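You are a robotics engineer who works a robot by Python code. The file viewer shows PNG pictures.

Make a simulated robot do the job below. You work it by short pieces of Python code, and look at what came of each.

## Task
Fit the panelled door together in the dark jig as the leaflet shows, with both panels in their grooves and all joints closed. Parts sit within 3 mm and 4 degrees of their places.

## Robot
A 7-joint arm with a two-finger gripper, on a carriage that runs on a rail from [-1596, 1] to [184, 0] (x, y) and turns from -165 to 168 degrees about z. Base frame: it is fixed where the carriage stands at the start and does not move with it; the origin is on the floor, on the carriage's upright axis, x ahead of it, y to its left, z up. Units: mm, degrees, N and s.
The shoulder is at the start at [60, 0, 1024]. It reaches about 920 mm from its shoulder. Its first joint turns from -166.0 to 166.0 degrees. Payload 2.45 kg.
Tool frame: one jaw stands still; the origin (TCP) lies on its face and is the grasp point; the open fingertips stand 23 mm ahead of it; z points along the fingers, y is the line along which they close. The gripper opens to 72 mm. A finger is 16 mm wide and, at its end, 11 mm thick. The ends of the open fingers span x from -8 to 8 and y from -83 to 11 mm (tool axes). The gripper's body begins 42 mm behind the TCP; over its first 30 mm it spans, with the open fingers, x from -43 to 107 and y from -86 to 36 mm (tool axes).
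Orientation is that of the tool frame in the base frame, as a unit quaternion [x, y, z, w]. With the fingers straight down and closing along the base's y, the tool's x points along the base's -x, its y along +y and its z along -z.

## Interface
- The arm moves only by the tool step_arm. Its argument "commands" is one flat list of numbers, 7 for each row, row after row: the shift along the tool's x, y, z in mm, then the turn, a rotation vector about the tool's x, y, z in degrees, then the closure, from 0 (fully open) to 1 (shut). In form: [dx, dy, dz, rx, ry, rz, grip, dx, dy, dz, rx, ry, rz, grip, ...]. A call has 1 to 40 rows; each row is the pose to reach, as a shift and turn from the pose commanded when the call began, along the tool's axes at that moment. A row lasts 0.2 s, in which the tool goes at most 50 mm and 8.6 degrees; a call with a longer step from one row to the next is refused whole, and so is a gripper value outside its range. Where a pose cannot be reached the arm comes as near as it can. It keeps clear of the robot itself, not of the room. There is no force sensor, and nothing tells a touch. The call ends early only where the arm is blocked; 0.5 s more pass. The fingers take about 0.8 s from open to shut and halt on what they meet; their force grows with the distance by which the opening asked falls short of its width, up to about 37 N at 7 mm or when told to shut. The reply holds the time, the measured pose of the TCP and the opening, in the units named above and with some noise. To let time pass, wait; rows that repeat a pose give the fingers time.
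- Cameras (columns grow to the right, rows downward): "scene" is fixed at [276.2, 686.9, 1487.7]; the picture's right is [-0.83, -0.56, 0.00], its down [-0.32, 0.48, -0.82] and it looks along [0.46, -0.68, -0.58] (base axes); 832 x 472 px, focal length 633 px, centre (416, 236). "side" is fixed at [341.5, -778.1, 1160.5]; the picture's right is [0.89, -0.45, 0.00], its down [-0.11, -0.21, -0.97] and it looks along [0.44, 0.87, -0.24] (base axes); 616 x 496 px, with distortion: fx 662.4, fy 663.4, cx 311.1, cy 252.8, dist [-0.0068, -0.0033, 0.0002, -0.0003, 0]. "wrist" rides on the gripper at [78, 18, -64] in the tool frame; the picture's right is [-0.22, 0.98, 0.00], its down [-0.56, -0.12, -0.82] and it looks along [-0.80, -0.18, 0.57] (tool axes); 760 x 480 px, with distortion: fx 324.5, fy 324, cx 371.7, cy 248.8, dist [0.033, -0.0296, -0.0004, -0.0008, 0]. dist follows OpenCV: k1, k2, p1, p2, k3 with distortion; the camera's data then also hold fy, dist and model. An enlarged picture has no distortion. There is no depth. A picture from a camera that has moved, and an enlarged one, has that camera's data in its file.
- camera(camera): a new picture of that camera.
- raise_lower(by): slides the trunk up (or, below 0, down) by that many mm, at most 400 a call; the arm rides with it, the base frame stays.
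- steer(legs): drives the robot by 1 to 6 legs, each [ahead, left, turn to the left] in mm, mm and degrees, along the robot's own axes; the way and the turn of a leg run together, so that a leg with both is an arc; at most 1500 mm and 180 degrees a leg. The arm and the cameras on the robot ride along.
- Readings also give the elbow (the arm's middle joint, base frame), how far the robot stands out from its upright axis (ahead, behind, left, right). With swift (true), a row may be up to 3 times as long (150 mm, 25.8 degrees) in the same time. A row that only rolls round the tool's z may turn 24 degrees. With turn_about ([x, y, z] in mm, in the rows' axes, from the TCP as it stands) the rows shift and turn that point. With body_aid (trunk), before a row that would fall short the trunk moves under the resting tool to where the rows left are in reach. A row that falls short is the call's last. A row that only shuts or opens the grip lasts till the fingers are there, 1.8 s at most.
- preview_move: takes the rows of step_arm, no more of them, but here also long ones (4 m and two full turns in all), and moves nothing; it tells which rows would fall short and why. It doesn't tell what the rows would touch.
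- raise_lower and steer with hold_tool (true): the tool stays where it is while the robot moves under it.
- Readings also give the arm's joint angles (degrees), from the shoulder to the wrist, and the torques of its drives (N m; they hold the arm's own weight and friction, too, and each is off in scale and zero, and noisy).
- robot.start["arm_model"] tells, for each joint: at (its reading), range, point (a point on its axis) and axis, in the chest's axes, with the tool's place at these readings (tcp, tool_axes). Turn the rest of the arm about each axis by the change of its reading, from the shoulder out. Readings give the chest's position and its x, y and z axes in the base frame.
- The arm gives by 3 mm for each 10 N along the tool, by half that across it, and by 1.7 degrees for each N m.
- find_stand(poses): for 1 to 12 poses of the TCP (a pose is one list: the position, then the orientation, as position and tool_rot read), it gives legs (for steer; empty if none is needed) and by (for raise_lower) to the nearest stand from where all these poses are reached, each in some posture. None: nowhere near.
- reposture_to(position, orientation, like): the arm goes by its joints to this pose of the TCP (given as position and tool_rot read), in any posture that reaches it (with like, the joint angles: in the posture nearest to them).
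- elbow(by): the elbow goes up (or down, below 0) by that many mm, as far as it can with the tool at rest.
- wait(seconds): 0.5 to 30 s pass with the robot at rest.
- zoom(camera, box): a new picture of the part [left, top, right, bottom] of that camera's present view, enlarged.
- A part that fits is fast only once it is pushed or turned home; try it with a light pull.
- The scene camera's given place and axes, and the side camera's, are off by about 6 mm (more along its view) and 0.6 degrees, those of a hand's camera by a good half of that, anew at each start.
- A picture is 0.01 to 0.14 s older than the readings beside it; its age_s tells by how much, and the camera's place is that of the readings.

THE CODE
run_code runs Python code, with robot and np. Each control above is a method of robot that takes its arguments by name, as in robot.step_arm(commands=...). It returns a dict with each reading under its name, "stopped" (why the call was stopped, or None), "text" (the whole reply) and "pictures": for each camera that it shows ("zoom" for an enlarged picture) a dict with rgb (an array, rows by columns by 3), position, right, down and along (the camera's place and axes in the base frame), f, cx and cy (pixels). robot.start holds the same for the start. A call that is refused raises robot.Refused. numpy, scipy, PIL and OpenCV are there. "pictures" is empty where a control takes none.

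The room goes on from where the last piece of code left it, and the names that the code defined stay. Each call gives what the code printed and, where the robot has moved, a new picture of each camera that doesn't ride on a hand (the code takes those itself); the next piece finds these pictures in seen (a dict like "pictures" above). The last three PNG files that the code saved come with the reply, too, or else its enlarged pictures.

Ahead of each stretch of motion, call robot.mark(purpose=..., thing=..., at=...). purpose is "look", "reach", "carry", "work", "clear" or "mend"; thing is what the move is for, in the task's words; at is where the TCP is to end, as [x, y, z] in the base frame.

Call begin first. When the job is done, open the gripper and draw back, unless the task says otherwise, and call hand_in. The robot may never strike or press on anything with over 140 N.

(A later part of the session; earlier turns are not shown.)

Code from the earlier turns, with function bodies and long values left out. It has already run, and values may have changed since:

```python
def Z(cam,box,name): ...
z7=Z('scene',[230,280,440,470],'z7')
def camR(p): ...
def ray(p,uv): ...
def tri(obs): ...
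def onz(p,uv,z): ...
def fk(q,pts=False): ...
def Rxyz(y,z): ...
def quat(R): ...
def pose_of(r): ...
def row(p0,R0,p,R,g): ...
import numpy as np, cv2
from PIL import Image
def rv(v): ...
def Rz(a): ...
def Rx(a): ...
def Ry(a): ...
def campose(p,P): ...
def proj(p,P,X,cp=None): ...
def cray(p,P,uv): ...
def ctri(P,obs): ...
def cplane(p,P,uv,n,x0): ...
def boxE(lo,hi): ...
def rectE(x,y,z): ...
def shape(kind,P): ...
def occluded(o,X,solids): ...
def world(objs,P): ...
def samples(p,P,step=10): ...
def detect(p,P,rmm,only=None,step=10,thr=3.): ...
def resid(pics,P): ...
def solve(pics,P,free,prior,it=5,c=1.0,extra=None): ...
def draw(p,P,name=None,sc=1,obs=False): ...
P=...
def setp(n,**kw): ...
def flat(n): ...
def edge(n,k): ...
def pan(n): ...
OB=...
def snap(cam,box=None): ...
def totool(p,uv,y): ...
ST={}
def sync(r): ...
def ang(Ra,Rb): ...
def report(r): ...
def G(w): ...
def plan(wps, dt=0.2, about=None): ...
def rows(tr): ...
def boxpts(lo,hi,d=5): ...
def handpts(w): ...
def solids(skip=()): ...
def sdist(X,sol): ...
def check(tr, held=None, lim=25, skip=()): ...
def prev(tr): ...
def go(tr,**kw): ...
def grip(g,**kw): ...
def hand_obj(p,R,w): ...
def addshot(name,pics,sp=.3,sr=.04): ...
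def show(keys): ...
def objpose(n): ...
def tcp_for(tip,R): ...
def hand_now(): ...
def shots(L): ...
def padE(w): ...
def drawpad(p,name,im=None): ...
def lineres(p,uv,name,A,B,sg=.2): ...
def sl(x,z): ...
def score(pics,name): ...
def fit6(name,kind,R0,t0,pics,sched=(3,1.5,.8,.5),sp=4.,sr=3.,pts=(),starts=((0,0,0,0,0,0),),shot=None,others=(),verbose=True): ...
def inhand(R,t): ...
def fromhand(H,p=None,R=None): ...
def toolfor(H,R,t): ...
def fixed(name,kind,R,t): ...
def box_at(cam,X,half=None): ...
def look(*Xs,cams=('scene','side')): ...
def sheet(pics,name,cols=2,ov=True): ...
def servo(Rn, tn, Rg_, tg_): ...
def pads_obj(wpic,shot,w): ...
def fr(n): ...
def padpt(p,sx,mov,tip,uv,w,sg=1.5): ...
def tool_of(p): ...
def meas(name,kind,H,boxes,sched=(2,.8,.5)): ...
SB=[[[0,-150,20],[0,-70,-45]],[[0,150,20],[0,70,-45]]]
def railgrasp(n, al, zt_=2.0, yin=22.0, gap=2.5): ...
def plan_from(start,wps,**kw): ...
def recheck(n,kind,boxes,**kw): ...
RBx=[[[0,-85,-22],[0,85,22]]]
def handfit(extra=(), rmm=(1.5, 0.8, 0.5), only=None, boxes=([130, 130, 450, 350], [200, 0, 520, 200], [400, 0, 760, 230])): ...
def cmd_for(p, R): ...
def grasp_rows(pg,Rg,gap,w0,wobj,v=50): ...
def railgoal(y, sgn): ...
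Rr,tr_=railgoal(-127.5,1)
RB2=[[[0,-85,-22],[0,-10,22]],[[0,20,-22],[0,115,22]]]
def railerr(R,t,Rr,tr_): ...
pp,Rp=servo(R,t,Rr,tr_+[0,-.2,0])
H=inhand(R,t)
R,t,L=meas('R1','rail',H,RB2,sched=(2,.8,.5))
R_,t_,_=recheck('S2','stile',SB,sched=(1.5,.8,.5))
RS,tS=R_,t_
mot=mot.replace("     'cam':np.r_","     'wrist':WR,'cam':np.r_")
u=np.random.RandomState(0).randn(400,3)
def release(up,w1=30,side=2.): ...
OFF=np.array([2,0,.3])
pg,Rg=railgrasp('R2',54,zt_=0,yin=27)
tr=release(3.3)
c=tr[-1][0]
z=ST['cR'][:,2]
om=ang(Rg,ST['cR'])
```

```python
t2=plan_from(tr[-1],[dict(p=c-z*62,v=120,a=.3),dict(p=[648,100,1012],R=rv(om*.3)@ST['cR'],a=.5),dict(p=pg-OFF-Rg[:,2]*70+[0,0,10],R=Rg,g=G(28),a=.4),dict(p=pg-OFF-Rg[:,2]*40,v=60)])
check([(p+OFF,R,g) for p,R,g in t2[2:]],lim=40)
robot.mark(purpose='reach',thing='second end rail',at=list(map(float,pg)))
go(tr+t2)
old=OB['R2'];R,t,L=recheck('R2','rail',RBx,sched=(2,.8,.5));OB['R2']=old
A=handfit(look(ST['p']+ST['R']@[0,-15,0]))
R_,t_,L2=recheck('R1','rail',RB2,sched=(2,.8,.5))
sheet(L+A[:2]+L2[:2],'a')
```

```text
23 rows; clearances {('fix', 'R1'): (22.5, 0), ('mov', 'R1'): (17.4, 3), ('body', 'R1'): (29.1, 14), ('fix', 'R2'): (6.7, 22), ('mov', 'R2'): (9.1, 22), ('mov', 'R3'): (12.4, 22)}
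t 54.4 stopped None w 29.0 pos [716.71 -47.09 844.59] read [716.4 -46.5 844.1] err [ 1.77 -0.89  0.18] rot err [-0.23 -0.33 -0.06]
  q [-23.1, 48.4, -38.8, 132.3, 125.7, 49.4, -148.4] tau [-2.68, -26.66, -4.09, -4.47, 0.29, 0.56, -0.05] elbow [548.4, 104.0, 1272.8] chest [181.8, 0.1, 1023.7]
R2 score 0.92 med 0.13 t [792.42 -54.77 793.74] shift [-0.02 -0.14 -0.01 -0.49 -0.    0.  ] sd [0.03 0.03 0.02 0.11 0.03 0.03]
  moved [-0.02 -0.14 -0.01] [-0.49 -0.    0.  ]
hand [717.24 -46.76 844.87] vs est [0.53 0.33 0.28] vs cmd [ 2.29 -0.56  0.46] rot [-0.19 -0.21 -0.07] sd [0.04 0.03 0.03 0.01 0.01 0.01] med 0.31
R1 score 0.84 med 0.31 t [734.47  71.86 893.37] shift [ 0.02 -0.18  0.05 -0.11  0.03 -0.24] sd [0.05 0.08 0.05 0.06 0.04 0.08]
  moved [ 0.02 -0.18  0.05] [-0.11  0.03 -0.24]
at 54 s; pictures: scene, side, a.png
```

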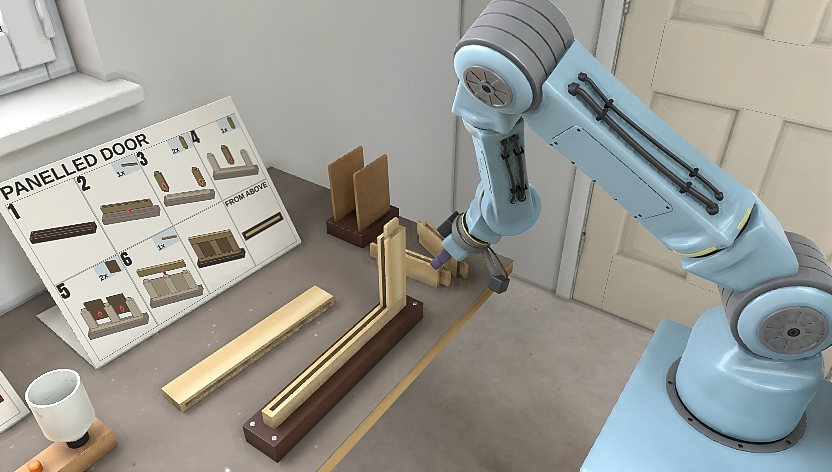

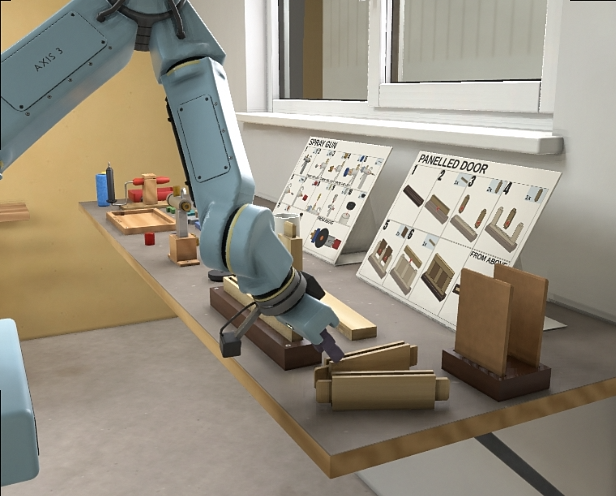

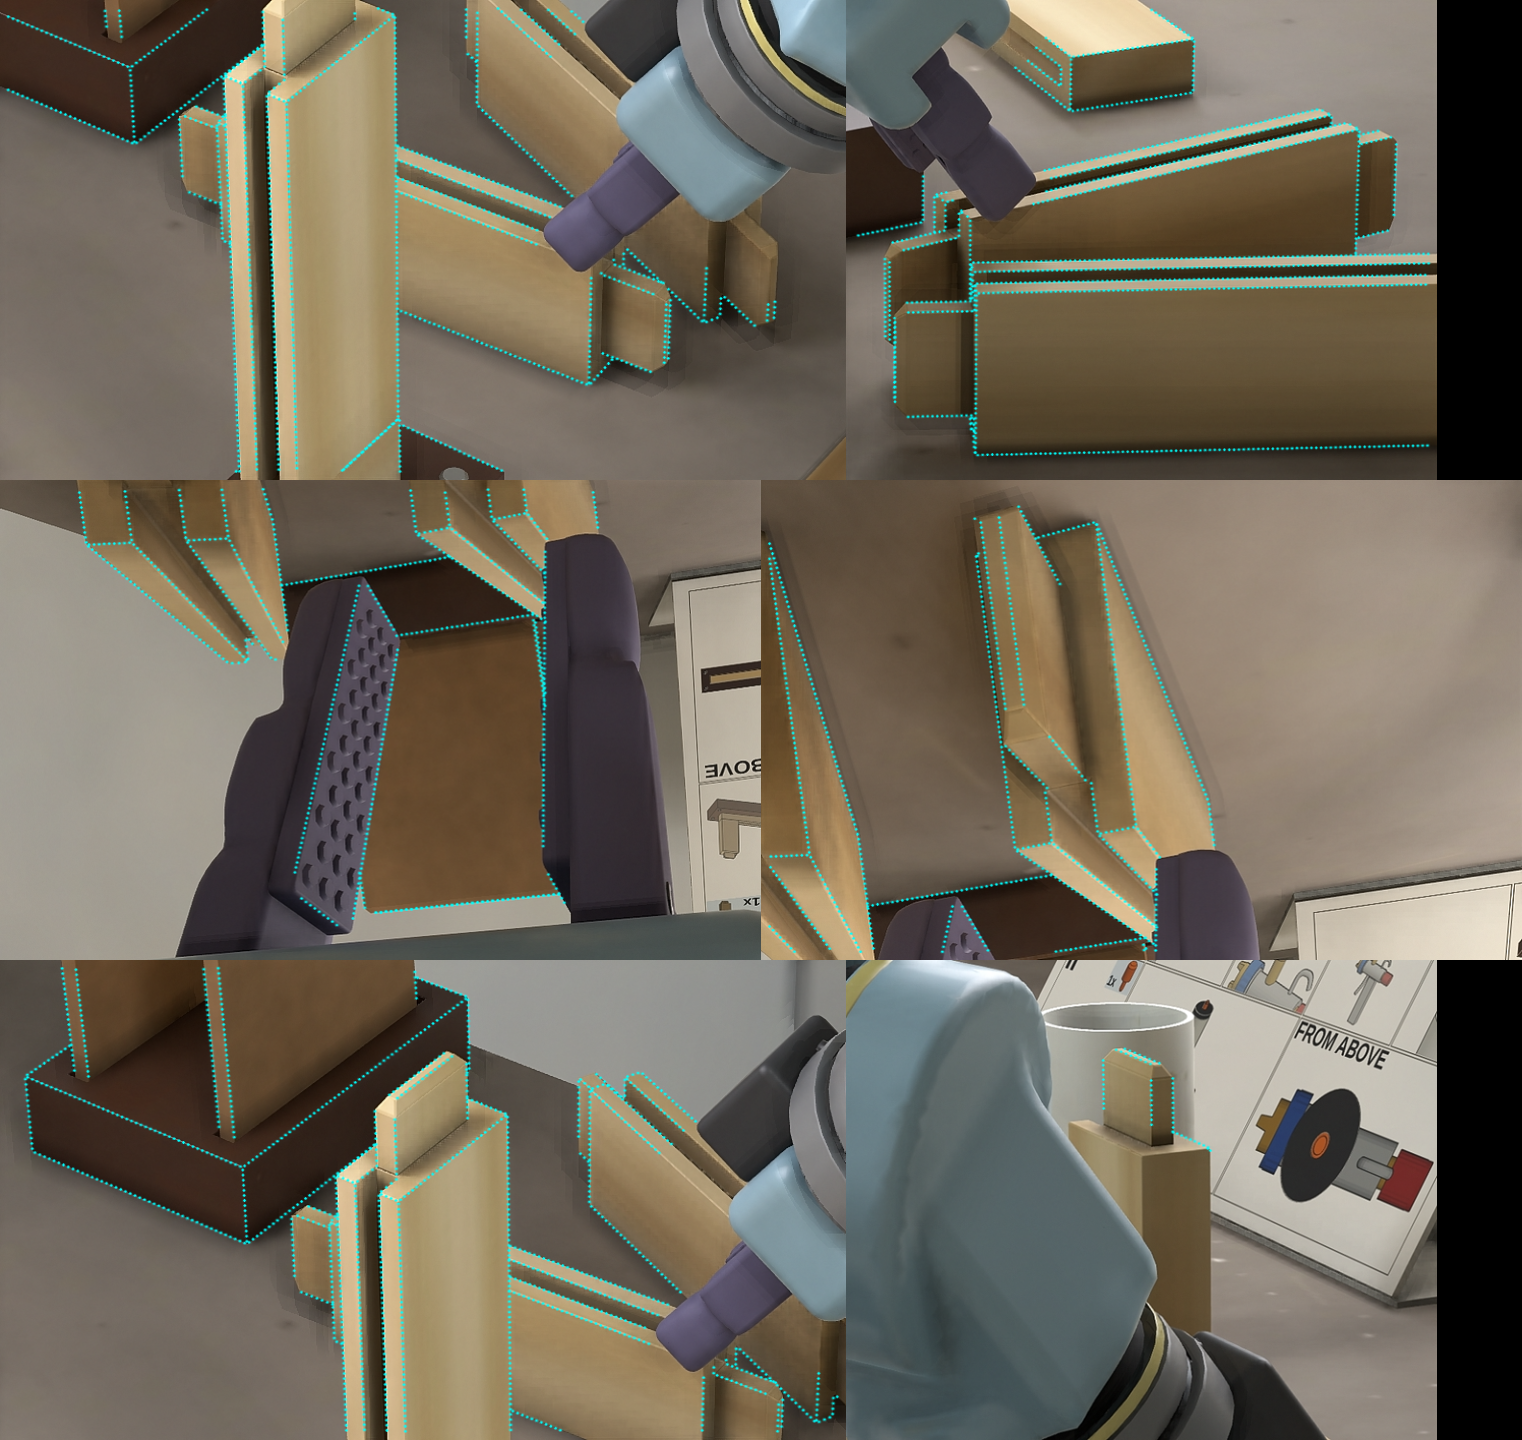

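```python
tr=grasp_rows(pg,Rg,2.5,28,19)
robot.mark(purpose='reach',thing='second end rail',at=list(map(float,pg)))
go(tr)
R,t,L=recheck('R2','rail',RBx,sched=(2,.8,.5))
A=handfit(look(ST['p']+ST['R']@[0,-15,0]));H=inhand(R,t);print(H)
Rr,tr_=railgoal(127.5,-1)
pp,Rp=toolfor(H,Rr,tr_+[0,0,20+8]);pp,Rp=cmd_for(pp,Rp);print(pp,Rp)
om=ang(Rp,ST['cR']);R0_=ST['cR'];print(om,np.linalg.norm(om))
for v1,f1_,v2,f2_ in (([655,-20,990],.55,[655,200,1010],.9),([650,-10,1000],.65,[660,200,1015],.95),([720,-20,1080],.45,[735,170,1130],.8)):
    tr=plan([dict(p=ST['cp']+[0,0,60],v=130,a=.4),dict(p=v1,R=rv(om*f1_)@R0_),dict(p=v2,R=rv(om*f2_)@R0_),dict(p=pp+[0,0,22],R=Rp,a=.4),dict(p=pp,v=50,a=.4)])
    check(tr[3:],held=('R2','rail',H[0],H[1],19),lim=45);prev(tr)
```

```text
t 57.0 stopped None w 18.2 pos [739.25 -47.62 812.06] read [739.7 -46.7 811.3] err [ 1.02 -0.86  0.16] rot err [-0.04  0.01 -0.02]
  q [-21.8, 54.1, -37.1, 127.0, 126.4, 50.1, -146.4] tau [-2.21, -29.07, -4.47, -4.64, 0.29, 0.65, -0.03] elbow [572.4, 106.2, 1239.6] chest [181.8, 0.1, 1023.7]
R2 score 0.92 med 0.20 t [792.58 -53.85 793.93] shift [ 0.14  0.79  0.18 -0.01  0.06 -0.17] sd [0.04 0.04 0.03 0.12 0.04 0.04]
  moved [0.14 0.79 0.18] [-0.01  0.06 -0.17]
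hand [740.57 -47.33 812.1 ] vs est [1.32 0.29 0.04] vs cmd [ 2.34 -0.57  0.21] rot [ 0.    0.09 -0.1 ] sd [0.03 0.03 0.03 0.02 0.01 0.01] med 0.33
(array([[-0.  , -0.81, -0.58],
       [-1.  , -0.  ,  0.  ],
       [-0.  ,  0.58, -0.81]]), array([-31.36,  -8.95,  44.88]))
[741.71 308.85 972.77] [[ 0.    1.    0.01]
 [ 0.59 -0.01  0.81]
 [ 0.81  0.   -0.59]]
[ 68.19  71.02 -71.22] 121.51492020133523
23 rows; clearances {('held', 'R3'): (38.2, 0), ('held', 'R1'): (24.1, 11), ('held', 'S2'): (7.7, 22), ('held', 'J'): (31.7, 22)}
preview: every row is in reach
24 rows; clearances {('held', 'R3'): (38.6, 0), ('held', 'R1'): (34.9, 13), ('held', 'S2'): (7.7, 23), ('held', 'J'): (31.7, 23)}
preview: every row is in reach
23 rows; clearances {('held', 'R3'): (44.1, 0), ('held', 'R1'): (22.9, 11), ('held', 'S2'): (7.7, 22), ('held', 'J'): (31.7, 22)}
preview: every row is in reach
at 57 s; pictures: scene, side, 307_zoom.png, 308_zoom.png, 309_zoom.png
```

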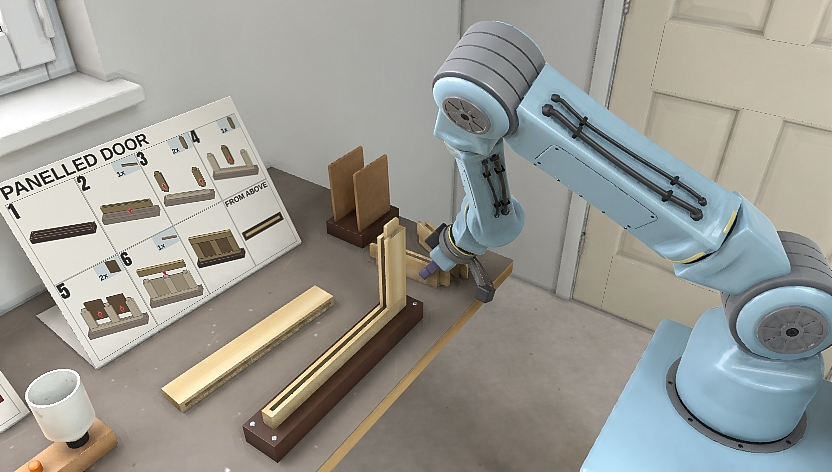

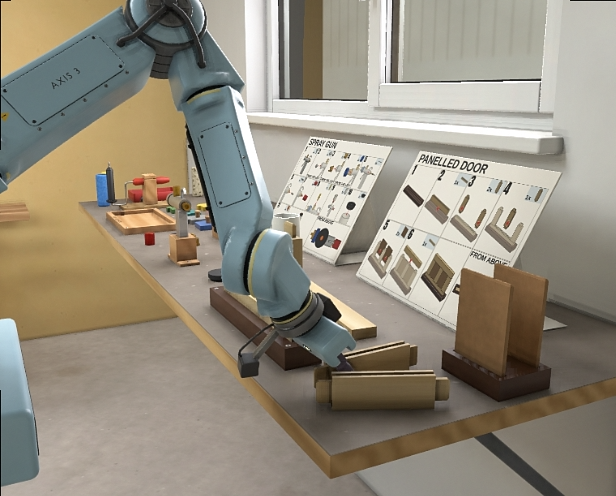

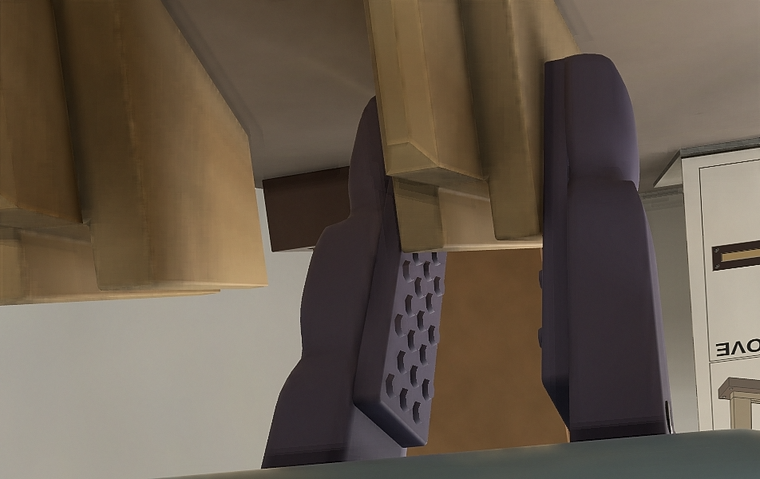

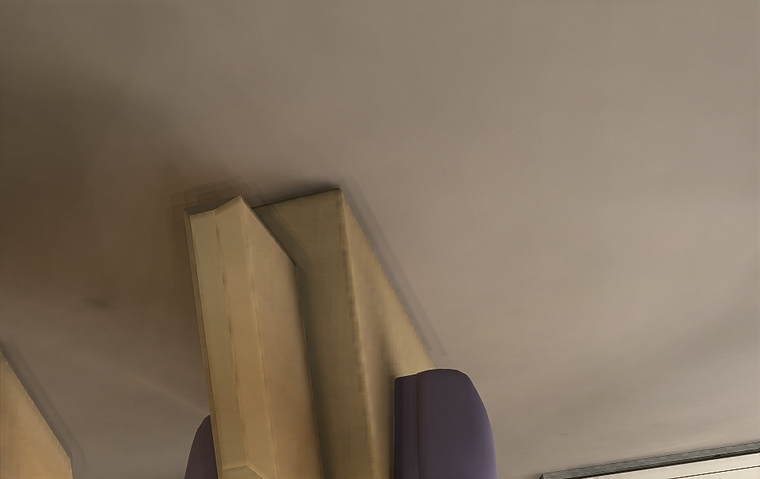

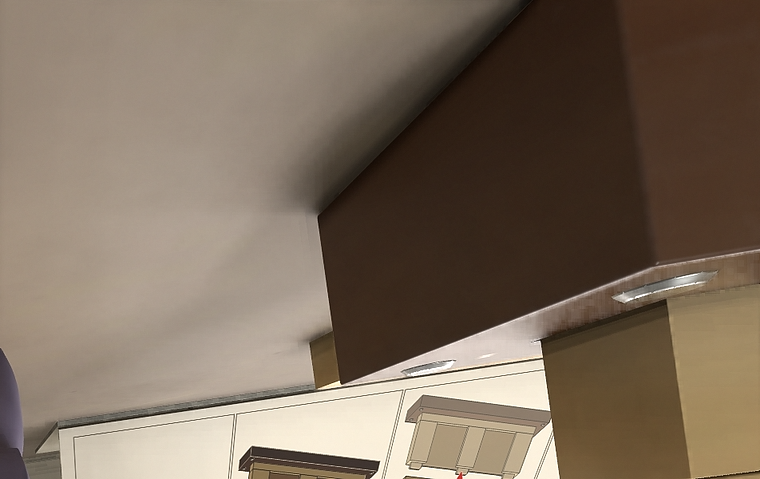

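```python
tr=plan([dict(p=ST['cp']+[0,0,60],v=130,a=.4),dict(p=[650,-10,1000],R=rv(om*.65)@R0_),dict(p=[660,200,1015],R=rv(om*.95)@R0_),dict(p=pp+[0,0,22],R=Rp,a=.4),dict(p=pp,v=50,a=.4)])
robot.mark(purpose='carry',thing='second end rail',at=list(map(float,pp-[0,0,28])))
go(tr)
R,t,L=meas('R2','rail',H,RB2,sched=(3,1.5,.8,.5));railerr(R,t,Rr,tr_)
sheet(L,'a')
```

```text
t 63.0 stopped None w 18.2 pos [743.63 307.69 972.02] read [744.4 307.2 971. ] err [ 1.92 -1.16 -0.75] rot err [ 0.09  0.   -0.11]
  q [-33.8, 42.8, -23.2, 100.5, 65.7, 76.6, 25.4] tau [-2.49, -32.89, -1.92, -7.48, 0.46, 1.07, 0.25] elbow [501.2, 154.3, 1296.7] chest [181.7, 0.1, 1023.3]
R2 score 0.86 med 0.27 t [735.77 326.51 921.2 ] shift [ 0.73  0.63  0.89 -0.11  0.07 -0.43] sd [0.02 0.03 0.04 0.03 0.02 0.06]
rot [-0.11 -0.03 -0.54] tenon tip off [ 0.47 -0.09 27.91] top off [ 0.39  0.24 27.91]
at 63 s; pictures: scene, side, a.png
```

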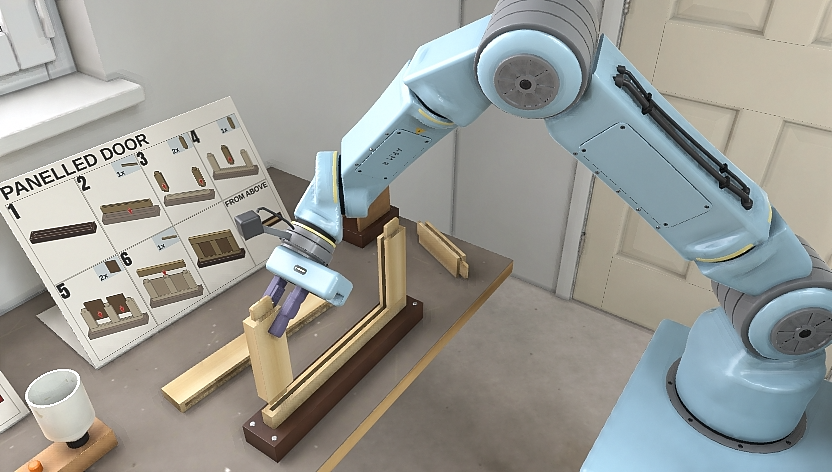

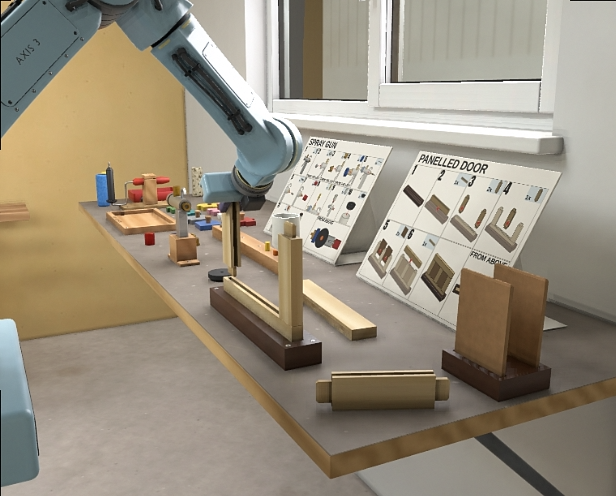

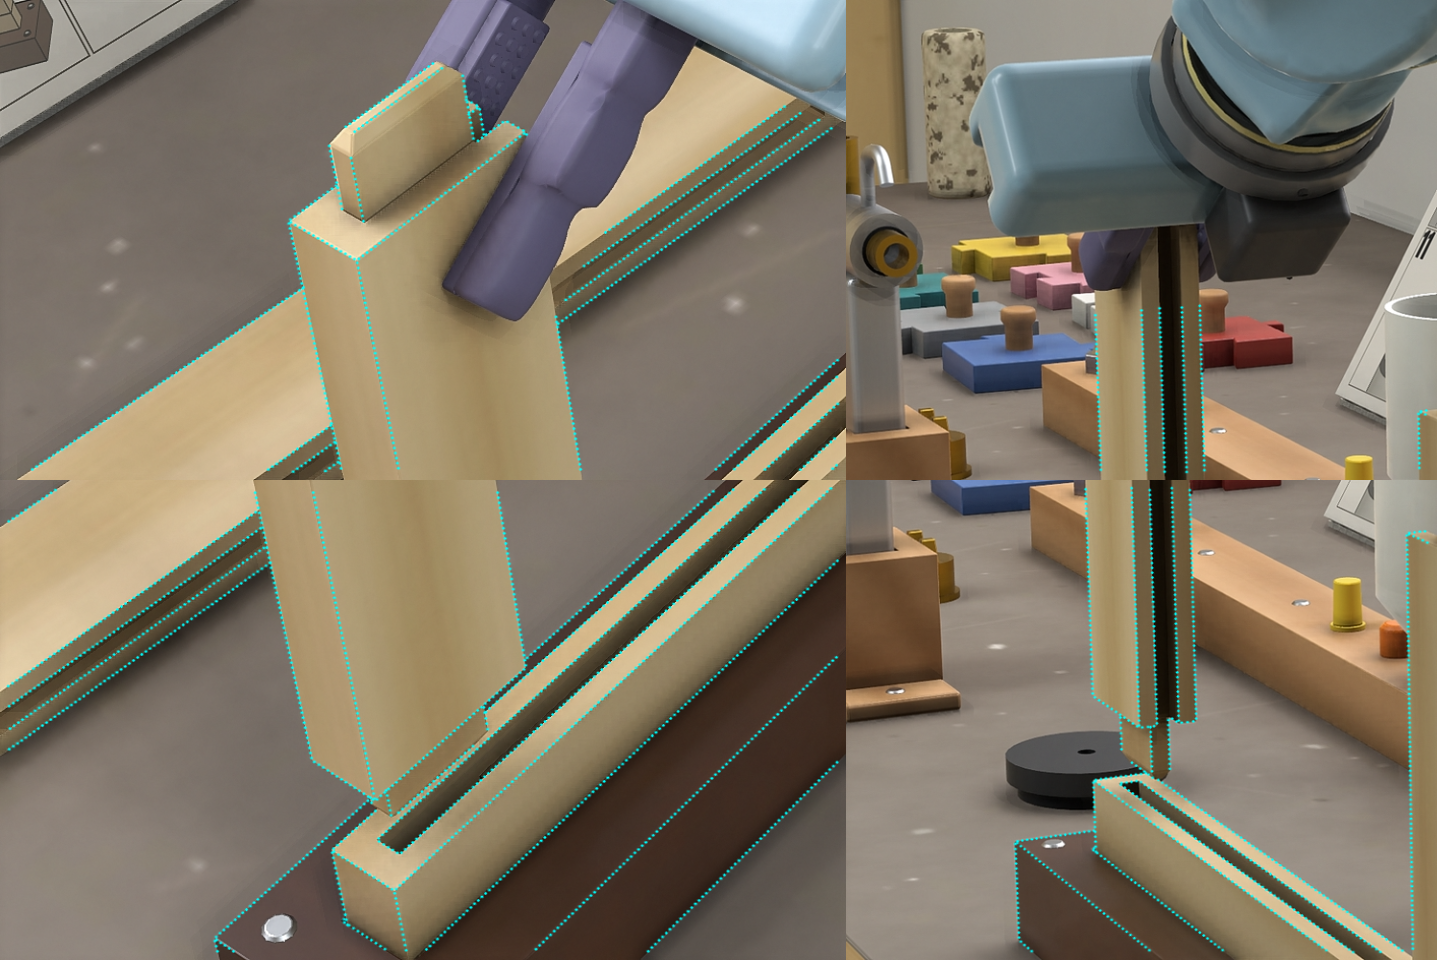

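```python
pp,Rp=servo(R,t,Rr,tr_)
robot.mark(purpose='work',thing='second end rail',at=list(map(float,pp)))
tr=plan([dict(p=pp+[0,0,22.5],R=Rp,v=20,a=.2),dict(p=pp+[0,0,3],v=22,a=.2),dict(p=pp+[0,0,-3.3],v=15,a=.2)])
H=inhand(R,t);go(tr)
R,t,L=meas('R2','rail',H,RB2,sched=(3,1.5,.8,.5));railerr(R,t,Rr,tr_)
R_,t_,_=recheck('S2','stile',SB,sched=(1.5,.8,.5))
sheet([L[2],L[3]],'a',ov=False)
```

```text
t 64.9 stopped None w 18.2 pos [742.3  307.7  945.48] read [743.2 308.  945. ] err [ 0.83 -1.05  3.95] rot err [-0.02  0.05 -0.11]
  q [-33.4, 45.9, -22.9, 100.9, 67.8, 77.1, 21.4] tau [-1.11, -25.81, -2.29, -5.84, -0.02, 0.11, 0.11] elbow [511.8, 158.0, 1280.6] chest [181.4, -0.0, 1023.9]
R2 score 0.80 med 0.35 t [735.06 325.93 893.23] shift [ 0.86 -0.51 -1.45  0.18 -0.03 -0.16] sd [0.03 0.03 0.06 0.03 0.03 0.07]
rot [ 0.07  0.01 -0.15] tenon tip off [-0.29 -0.42 -0.07] top off [-0.26 -0.62 -0.07]
S2 score 0.93 med 0.14 t [734.73 198.9  805.84] shift [-0.29 -0.11  0.13  0.02 -0.22  0.13] sd [0.05 0.05 0.05 0.02 0.16 0.02]
  moved [-0.29 -0.11  0.13] [ 0.02 -0.22  0.13]
at 65 s; pictures: scene, side, a.png
```

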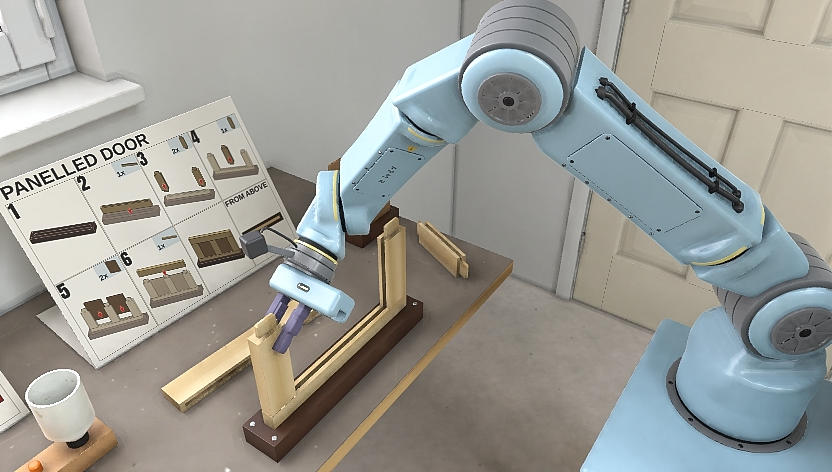

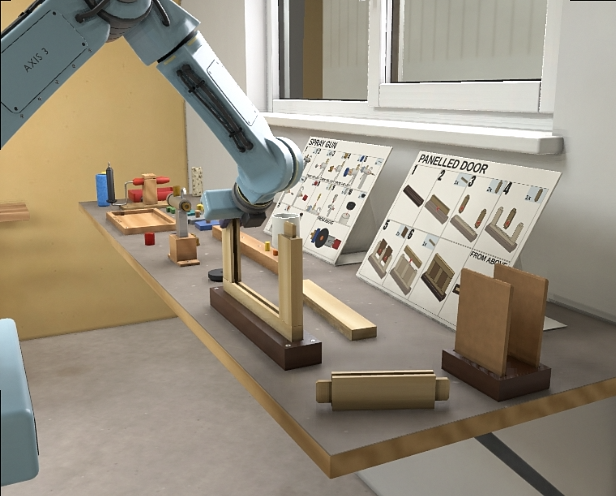

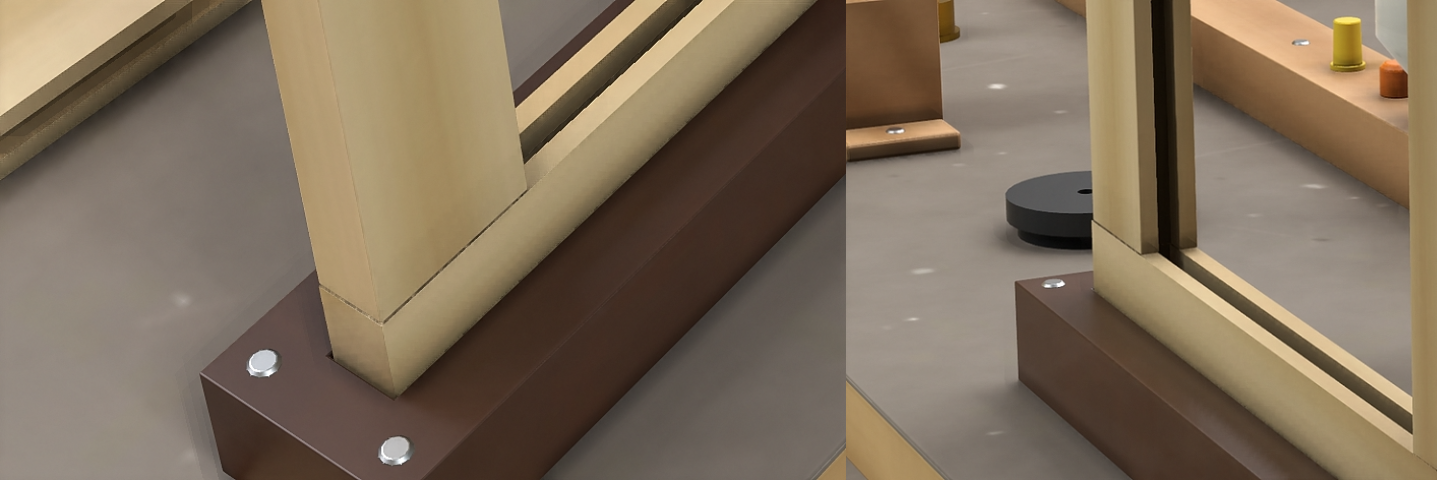

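```python
RS,tS=R_,t_;fixed('S2','stile',RS,tS);fixed('R2','rail',R,t)
e1=cplane(dict(z7,cam='scene'),P,(375,470),[0,0,1],[0,0,P['zt']]);e2=cplane(dict(z7,cam='scene'),P,(826,0),[0,0,1],[0,0,P['zt']]);print(e1,e2)
ea=np.degrees(np.arctan2(-(e1-e2)[0],(e1-e2)[1]))
TAB=(Rz(ea),e2.copy(),np.array([[[0,-68,-30],[500,1500,0]]]))
mot=mot.replace("S['table']=(np.eye(3),np.zeros(3),np.array([[[657,-202,P['zt']-30],[1150,1500,P['zt']]]]))","S['table']=TAB");exec(mot)
Rr,tr_=railgoal(0,1);R3,t3=objpose('R3')
for al in (34,38,42,46):
  for zt_,yin in ((2,22),(0,24)):
    pg,Rg=railgrasp('R3',al,zt_=zt_,yin=yin);print(al,zt_,yin,pg);check([(pg,Rg,G(32))])
    H=(Rg.T@R3,Rg.T@(t3-pg+Rg[:,1]*2.5));pp,Rp=toolfor(H,Rr,tr_-[0,0,3]);check([(pp,Rp,G(30))],lim=40,skip=('R3',))
print(objpose('P1'),objpose('P2'),objpose('D'))
```

```text
[655.6  345.25 771.43] [ 647.07 -132.45  771.43]
34 2 22 [718.27 -90.93 808.61]
1 rows; clearances {('fix', 'R3'): (2.5, 0), ('fix', 'table'): (17.7, 0), ('mov', 'R3'): (10.7, 0), ('mov', 'table'): (17.7, 0), ('body', 'R3'): (24.7, 0), ('cam', 'table'): (-1.8, 0)}
1 rows; clearances {('body', 'R2'): (24.3, 0)}
34 0 24 [720.09 -91.76 806.61]
1 rows; clearances {('fix', 'R3'): (2.5, 0), ('fix', 'table'): (15.7, 0), ('mov', 'R3'): (10.7, 0), ('mov', 'table'): (15.7, 0), ('body', 'R3'): (21.9, 0), ('cam', 'table'): (-3.8, 0)}
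1 rows; clearances {('body', 'R2'): (24.7, 0)}
38 2 22 [719.13 -91.32 809.91]
1 rows; clearances {('fix', 'R3'): (2.5, 0), ('fix', 'table'): (18.0, 0), ('mov', 'R3'): (10.7, 0), ('mov', 'table'): (18.0, 0), ('cam', 'table'): (4.7, 0)}
1 rows; clearances {('body', 'R2'): (17.4, 0)}
38 0 24 [720.95 -92.15 807.91]
1 rows; clearances {('fix', 'R3'): (2.5, 0), ('fix', 'table'): (16.0, 0), ('mov', 'R3'): (10.7, 0), ('mov', 'table'): (16.0, 0), ('body', 'R3'): (23.3, 0), ('cam', 'table'): (2.2, 0)}
1 rows; clearances {('body', 'R2'): (17.6, 0)}
42 2 22 [720.07 -91.75 811.14]
1 rows; clearances {('fix', 'R3'): (2.5, 0), ('fix', 'table'): (18.4, 0), ('mov', 'R3'): (10.7, 0), ('mov', 'table'): (18.4, 0), ('cam', 'table'): (12.3, 0)}
1 rows; clearances {('body', 'R2'): (10.0, 0), ('wrist', 'R2'): (36.9, 0)}
42 0 24 [721.89 -92.57 809.14]
1 rows; clearances {('fix', 'R3'): (2.5, 0), ('fix', 'table'): (16.4, 0), ('mov', 'R3'): (10.7, 0), ('mov', 'table'): (16.4, 0), ('body', 'R3'): (24.4, 0), ('cam', 'table'): (9.9, 0)}
1 rows; clearances {('body', 'R2'): (10.6, 0), ('wrist', 'R2'): (35.0, 0)}
46 2 22 [721.08 -92.21 812.29]
1 rows; clearances {('fix', 'R3'): (2.5, 0), ('fix', 'table'): (18.8, 0), ('mov', 'R3'): (10.7, 0), ('mov', 'table'): (18.8, 0), ('cam', 'table'): (20.0, 0)}
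1 rows; clearances {('body', 'R2'): (4.5, 0), ('wrist', 'R2'): (28.2, 0)}
46 0 24 [722.91 -93.03 810.29]
1 rows; clearances {('fix', 'R3'): (2.5, 0), ('fix', 'table'): (16.8, 0), ('mov', 'R3'): (10.7, 0), ('mov', 'table'): (16.8, 0), ('cam', 'table'): (17.5, 0)}
1 rows; clearances {('body', 'R2'): (6.5, 0), ('wrist', 'R2'): (26.3, 0)}
(array([[ 1.  ,  0.  ,  0.04],
       [-0.  ,  1.  ,  0.  ],
       [-0.04, -0.  ,  1.  ]]), array([ 927.32, -126.2 ,  850.83])) (array([[ 1.  ,  0.  ,  0.04],
       [-0.  ,  1.  ,  0.  ],
       [-0.04, -0.  ,  1.  ]]), array([ 987.41, -126.32,  850.81])) (array([[ 1.,  0.,  0.],
       [-0.,  1., -0.],
       [-0.,  0.,  1.]]), array([ 954.61, -126.29,  801.01]))
at 65 s; pictures: none, as the robot has not moved
```

```python
pg,Rg=railgrasp('R3',41,zt_=2.5,yin=22)
OFF=np.array([1.8,-.7,.3])
tr=release(3.5);c=tr[-1][0];z=ST['cR'][:,2];om=ang(Rg,ST['cR'])
t2=plan_from(tr[-1],[dict(p=c-z*62,v=120,a=.3),dict(p=[650,90,1000],R=rv(om*.45)@ST['cR'],a=.5),dict(p=pg-OFF-Rg[:,2]*75+[0,0,10],R=Rg,g=G(32),a=.4),dict(p=pg-OFF-Rg[:,2]*42,v=60)])
check([(p+OFF,R,g) for p,R,g in t2[2:]],lim=45);prev(tr+t2)
```

```text
23 rows; clearances {('fix', 'R2'): (17.3, 0), ('mov', 'R2'): (20.5, 0), ('wrist', 'R1'): (37.9, 0), ('body', 'R1'): (44.3, 5), ('fix', 'R3'): (12.8, 22), ('mov', 'R3'): (16.5, 22)}
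preview: every row is in reach
at 65 s; pictures: scene, side
```

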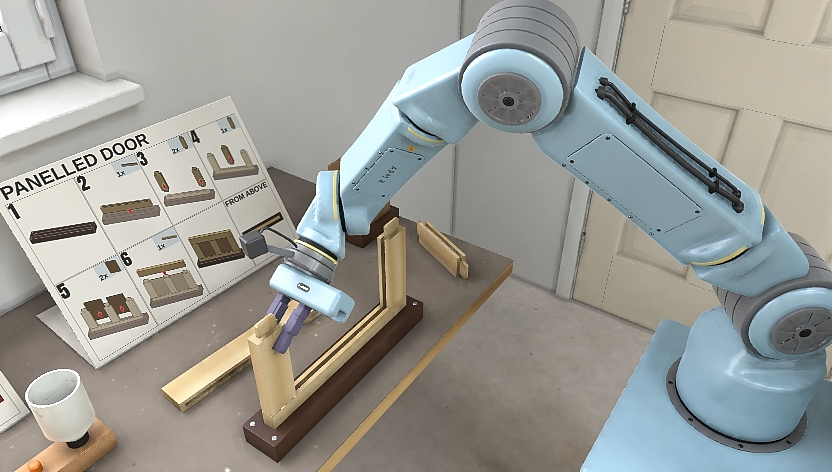

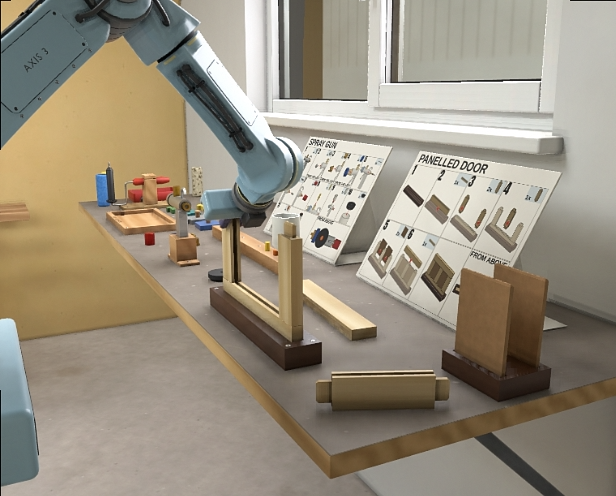

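```python
robot.mark(purpose='reach',thing='middle rail',at=list(map(float,pg)))
go(tr+t2)
old=OB['R3'];R,t,L=recheck('R3','mrail',RBx,sched=(2,.8,.5));OB['R3']=old
A=handfit(look(ST['p']+ST['R']@[0,-15,0]))
R_,t_,L2=recheck('R2','rail',RB2,sched=(2,.8,.5))
R_,t_,L3=recheck('R1','rail',RB2,sched=(2,.8,.5))
sheet(L+A[:2],'a')
```

```text
t 71.2 stopped None w 31.3 pos [689.72 -78.86 838.67] read [690.  -78.  838.5] err [ 0.58 -0.98  0.08] rot err [ 0.05  0.02 -0.11]
  q [11.2, 45.4, 8.9, 139.9, 40.7, -65.5, 12.7] tau [-2.42, -27.07, 0.83, -3.77, 0.01, -0.69, -0.08] elbow [553.4, -58.0, 1282.2] chest [181.8, 0.3, 1023.4]
R3 score 0.92 med 0.14 t [ 769.84 -127.38  793.7 ] shift [-0.08 -0.04 -0.05 -0.34  0.16 -0.02] sd [0.03 0.03 0.03 0.1  0.05 0.03]
  moved [-0.08 -0.04 -0.05] [-0.34  0.16 -0.02]
hand [690.97 -78.26 839.35] vs est [1.25 0.6  0.68] vs cmd [ 1.83 -0.37  0.76] rot [ 0.04  0.02 -0.19] sd [0.04 0.04 0.04 0.01 0.01 0.02] med 0.18
R2 score 0.77 med 0.39 t [735.04 326.05 893.34] shift [-0.01  0.11  0.11 -0.14  0.04 -0.02] sd [0.03 0.04 0.05 0.03 0.03 0.08]
  moved [-0.01  0.11  0.11] [-0.14  0.04 -0.02]
R1 score 0.86 med 0.24 t [734.4   71.77 893.37] shift [-0.08 -0.08  0.01  0.04  0.02  0.19] sd [0.03 0.05 0.03 0.04 0.03 0.07]
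  moved [-0.08 -0.08  0.01] [0.04 0.02 0.19]
at 71 s; pictures: scene, side, a.png
```

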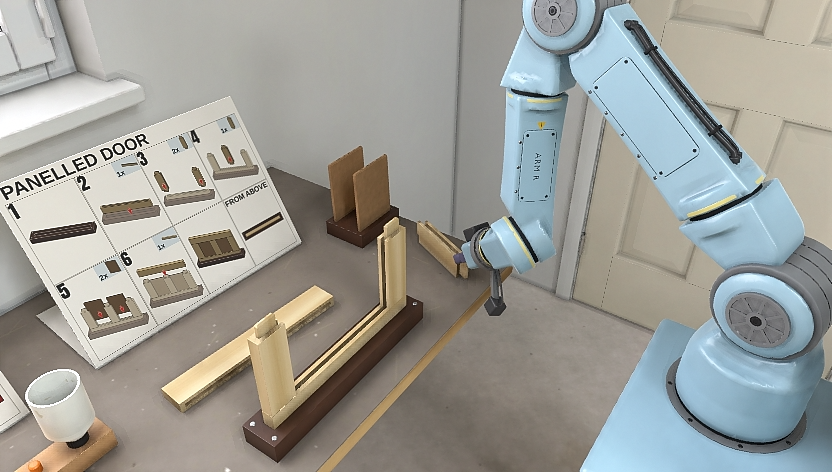

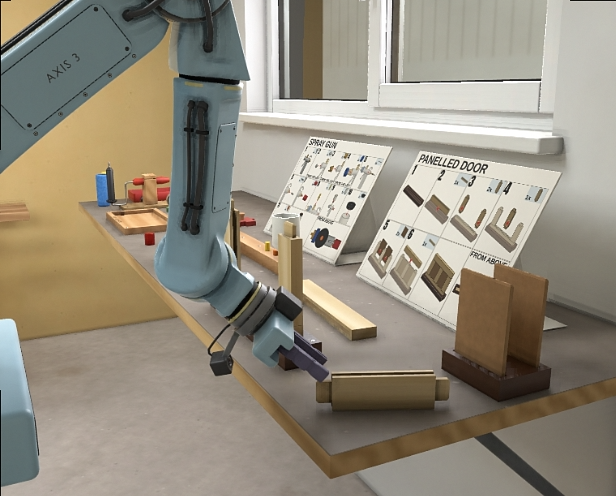

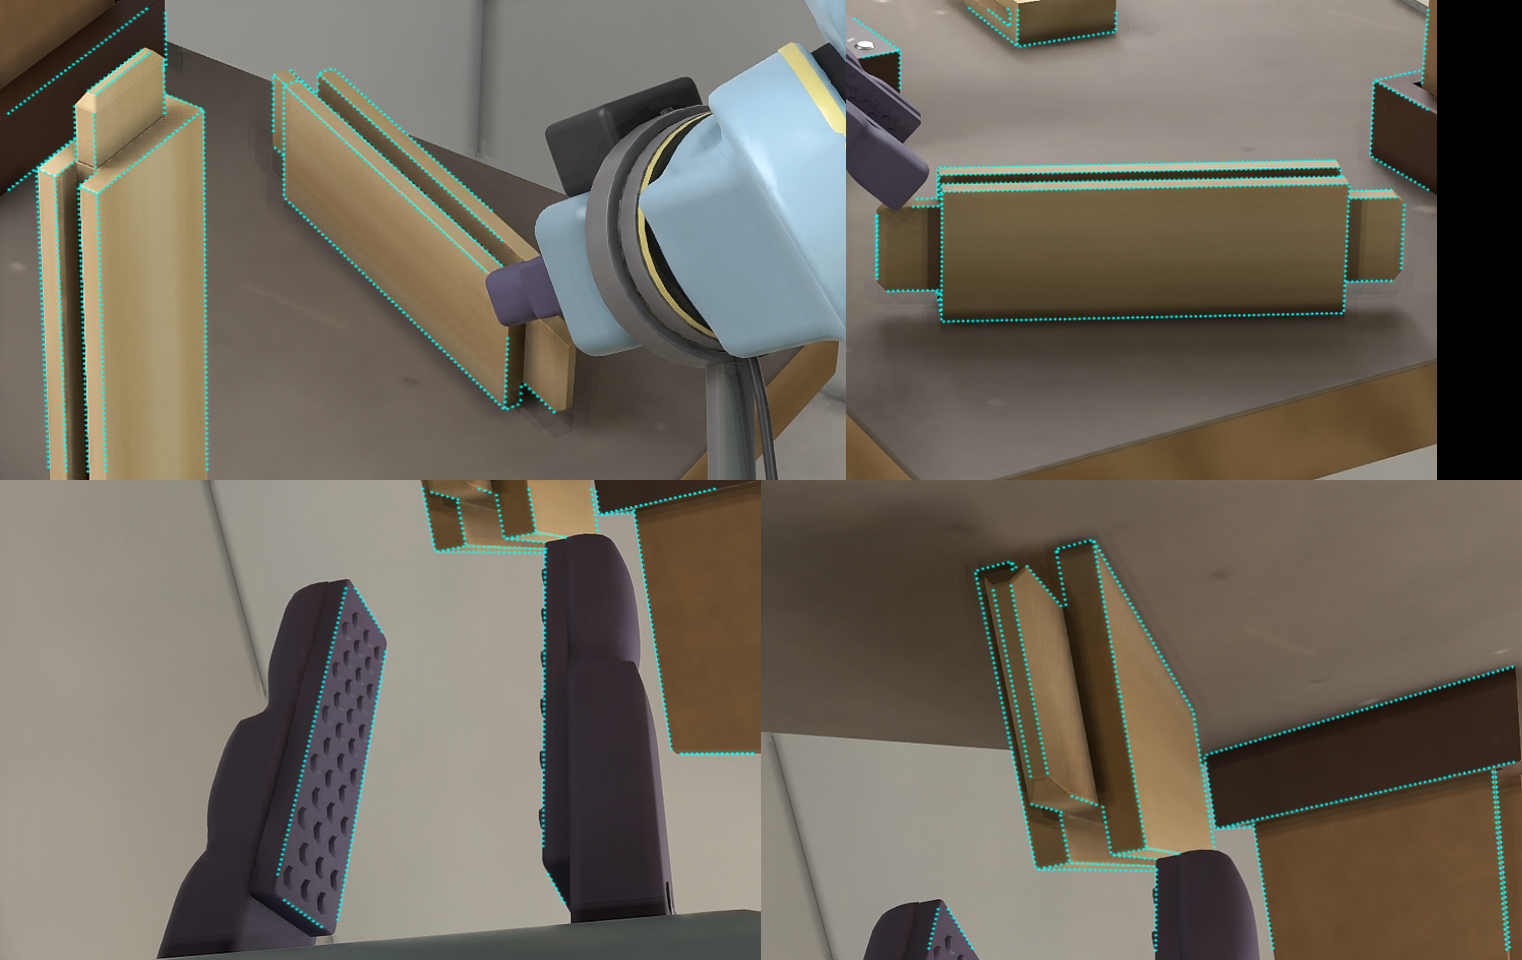

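```python
tr=grasp_rows(pg,Rg,2.5,29,19)
check(tr[:-4])
robot.mark(purpose='reach',thing='middle rail',at=list(map(float,pg)))
go(tr)
R,t,L=recheck('R3','mrail',RBx,sched=(2,.8,.5))
A=handfit(look(ST['p']+ST['R']@[0,-15,0]));H=inhand(R,t);print(H)
Rr,tr_=railgoal(0,1)
pp,Rp=toolfor(H,Rr,tr_+[0,0,20+8]);pp,Rp=cmd_for(pp,Rp);print(pp,Rp)
om=ang(Rp,ST['cR']);R0_=ST['cR'];print(om,np.linalg.norm(om))
for v1,f1_,v2,f2_ in (([650,-10,1000],.6,[650,170,1020],.92),([800,-30,1000],.55,[800,150,1020],.9),([730,-30,1080],.55,[735,130,1120],.85)):
    tr=plan([dict(p=ST['cp']+[0,0,65],v=130,a=.4),dict(p=v1,R=rv(om*f1_)@R0_),dict(p=v2,R=rv(om*f2_)@R0_),dict(p=pp+[0,0,22],R=Rp,a=.4),dict(p=pp,v=50,a=.4)])
    check(tr[3:],held=('R3','mrail',H[0],H[1],19),lim=45);prev(tr)
Image.fromarray(np.zeros((8,8,3),np.uint8)).save('a.png')
```

```text
6 rows; clearances {('fix', 'R3'): (2.1, 5), ('mov', 'R3'): (8.0, 5), ('cam', 'table'): (10.7, 5), ('fix', 'table'): (18.0, 5), ('mov', 'table'): (18.0, 5)}
t 73.8 stopped None w 17.8 pos [717.87 -93.4  811.23] read [718.7 -92.5 810.1] err [ 0.79 -0.13  0.66] rot err [-0.03 -0.09 -0.18]
  q [12.4, 50.3, 7.7, 133.4, 37.9, -63.6, 11.5] tau [-2.42, -28.55, 1.08, -3.91, -0.04, -0.65, -0.08] elbow [572.1, -64.8, 1251.9] chest [181.7, 0.1, 1023.4]
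R3 score 0.93 med 0.12 t [ 770.18 -126.84  793.71] shift [ 0.26  0.51 -0.04 -0.23  0.12 -0.34] sd [0.04 0.05 0.03 0.11 0.06 0.05]
  moved [ 0.26  0.51 -0.04] [-0.23  0.12 -0.34]
hand [719.6  -93.91 811.31] vs est [ 1.73 -0.51  0.08] vs cmd [ 2.51 -0.64  0.74] rot [-0.07  0.01 -0.28] sd [0.04 0.06 0.07 0.02 0.01 0.03] med 0.25
(array([[ 0.  , -0.66, -0.76],
       [-1.  , -0.  ,  0.  ],
       [-0.01,  0.76, -0.66]]), array([-25.8 ,  -9.05,  56.61]))
[722.92 217.01 980.3 ] [[ 0.   -1.   -0.01]
 [-0.76  0.   -0.65]
 [ 0.65  0.01 -0.76]]
[-55.64  86.87  86.72] 134.7710079098476
24 rows; clearances {('held', 'R1'): (-2.4, 13), ('held', 'S2'): (7.2, 23), ('body', 'R2'): (30.6, 23), ('held', 'J'): (30.9, 23)}
preview: every row is in reach
24 rows; clearances {('held', 'P1'): (29.7, 6), ('held', 'S2'): (7.2, 23), ('body', 'R2'): (30.6, 23), ('held', 'J'): (30.9, 23)}
preview: every row is in reach
24 rows; clearances {('held', 'R1'): (26.6, 15), ('held', 'S2'): (7.2, 23), ('body', 'R2'): (30.6, 23), ('held', 'J'): (30.9, 23)}
preview: every row is in reach
at 74 s; pictures: scene, side, a.png
```

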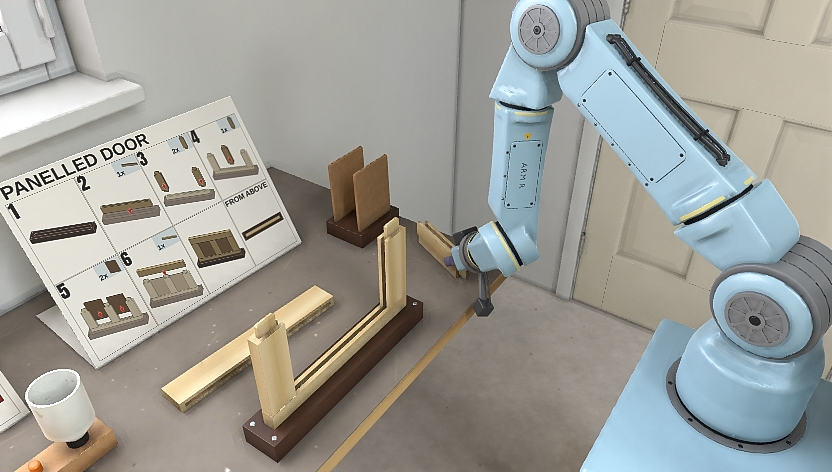

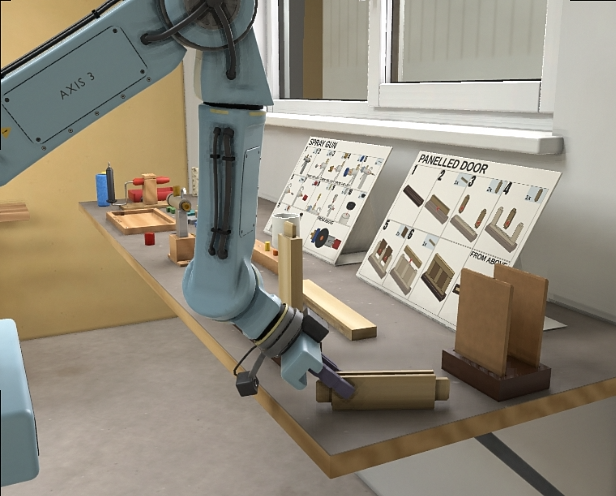

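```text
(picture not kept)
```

```python
tr=plan([dict(p=ST['cp']+[0,0,70],v=130,a=.4),dict(p=[785,-30,1015],R=rv(om*.55)@R0_),dict(p=[795,150,1025],R=rv(om*.9)@R0_),dict(p=pp+[0,0,22],R=Rp,a=.4),dict(p=pp,v=50,a=.4)])
check(tr[3:],held=('R3','mrail',H[0],H[1],19),lim=50);prev(tr)
robot.mark(purpose='carry',thing='middle rail',at=list(map(float,pp-[0,0,28])))
go(tr)
R,t,L=meas('R3','mrail',H,RB2,sched=(3,1.5,.8,.5));railerr(R,t,Rr,tr_)
sheet(L,'a')
```

```text
24 rows; clearances {('held', 'P1'): (38.5, 6), ('fix', 'R1'): (48.3, 14), ('held', 'R1'): (49.4, 17), ('held', 'S2'): (7.2, 23), ('body', 'R2'): (30.6, 23), ('held', 'J'): (30.9, 23)}
preview: every row is in reach
t 79.6 stopped None w 17.8 pos [725.4  216.92 980.3 ] read [724.9 217.3 979.7] err [ 2.48 -0.09  0.01] rot err [-0.06 -0.4  -0.28]
  q [-61.0, 52.9, -46.6, 83.9, -26.8, 85.8, -91.2] tau [-1.77, -32.7, -5.8, -7.39, -0.49, 0.15, 0.14] elbow [426.8, 283.9, 1245.9] chest [181.8, 0.2, 1023.2]
R3 score 0.87 med 0.25 t [734.03 198.88 920.43] shift [-0.34 -0.33 -0.22 -0.07  0.13 -0.23] sd [0.02 0.03 0.04 0.04 0.02 0.06]
rot [-0.15  0.02 -0.57] tenon tip off [-0.29 -0.11 27.09] top off [-0.24  0.34 27.09]
at 80 s; pictures: scene, side, a.png
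```

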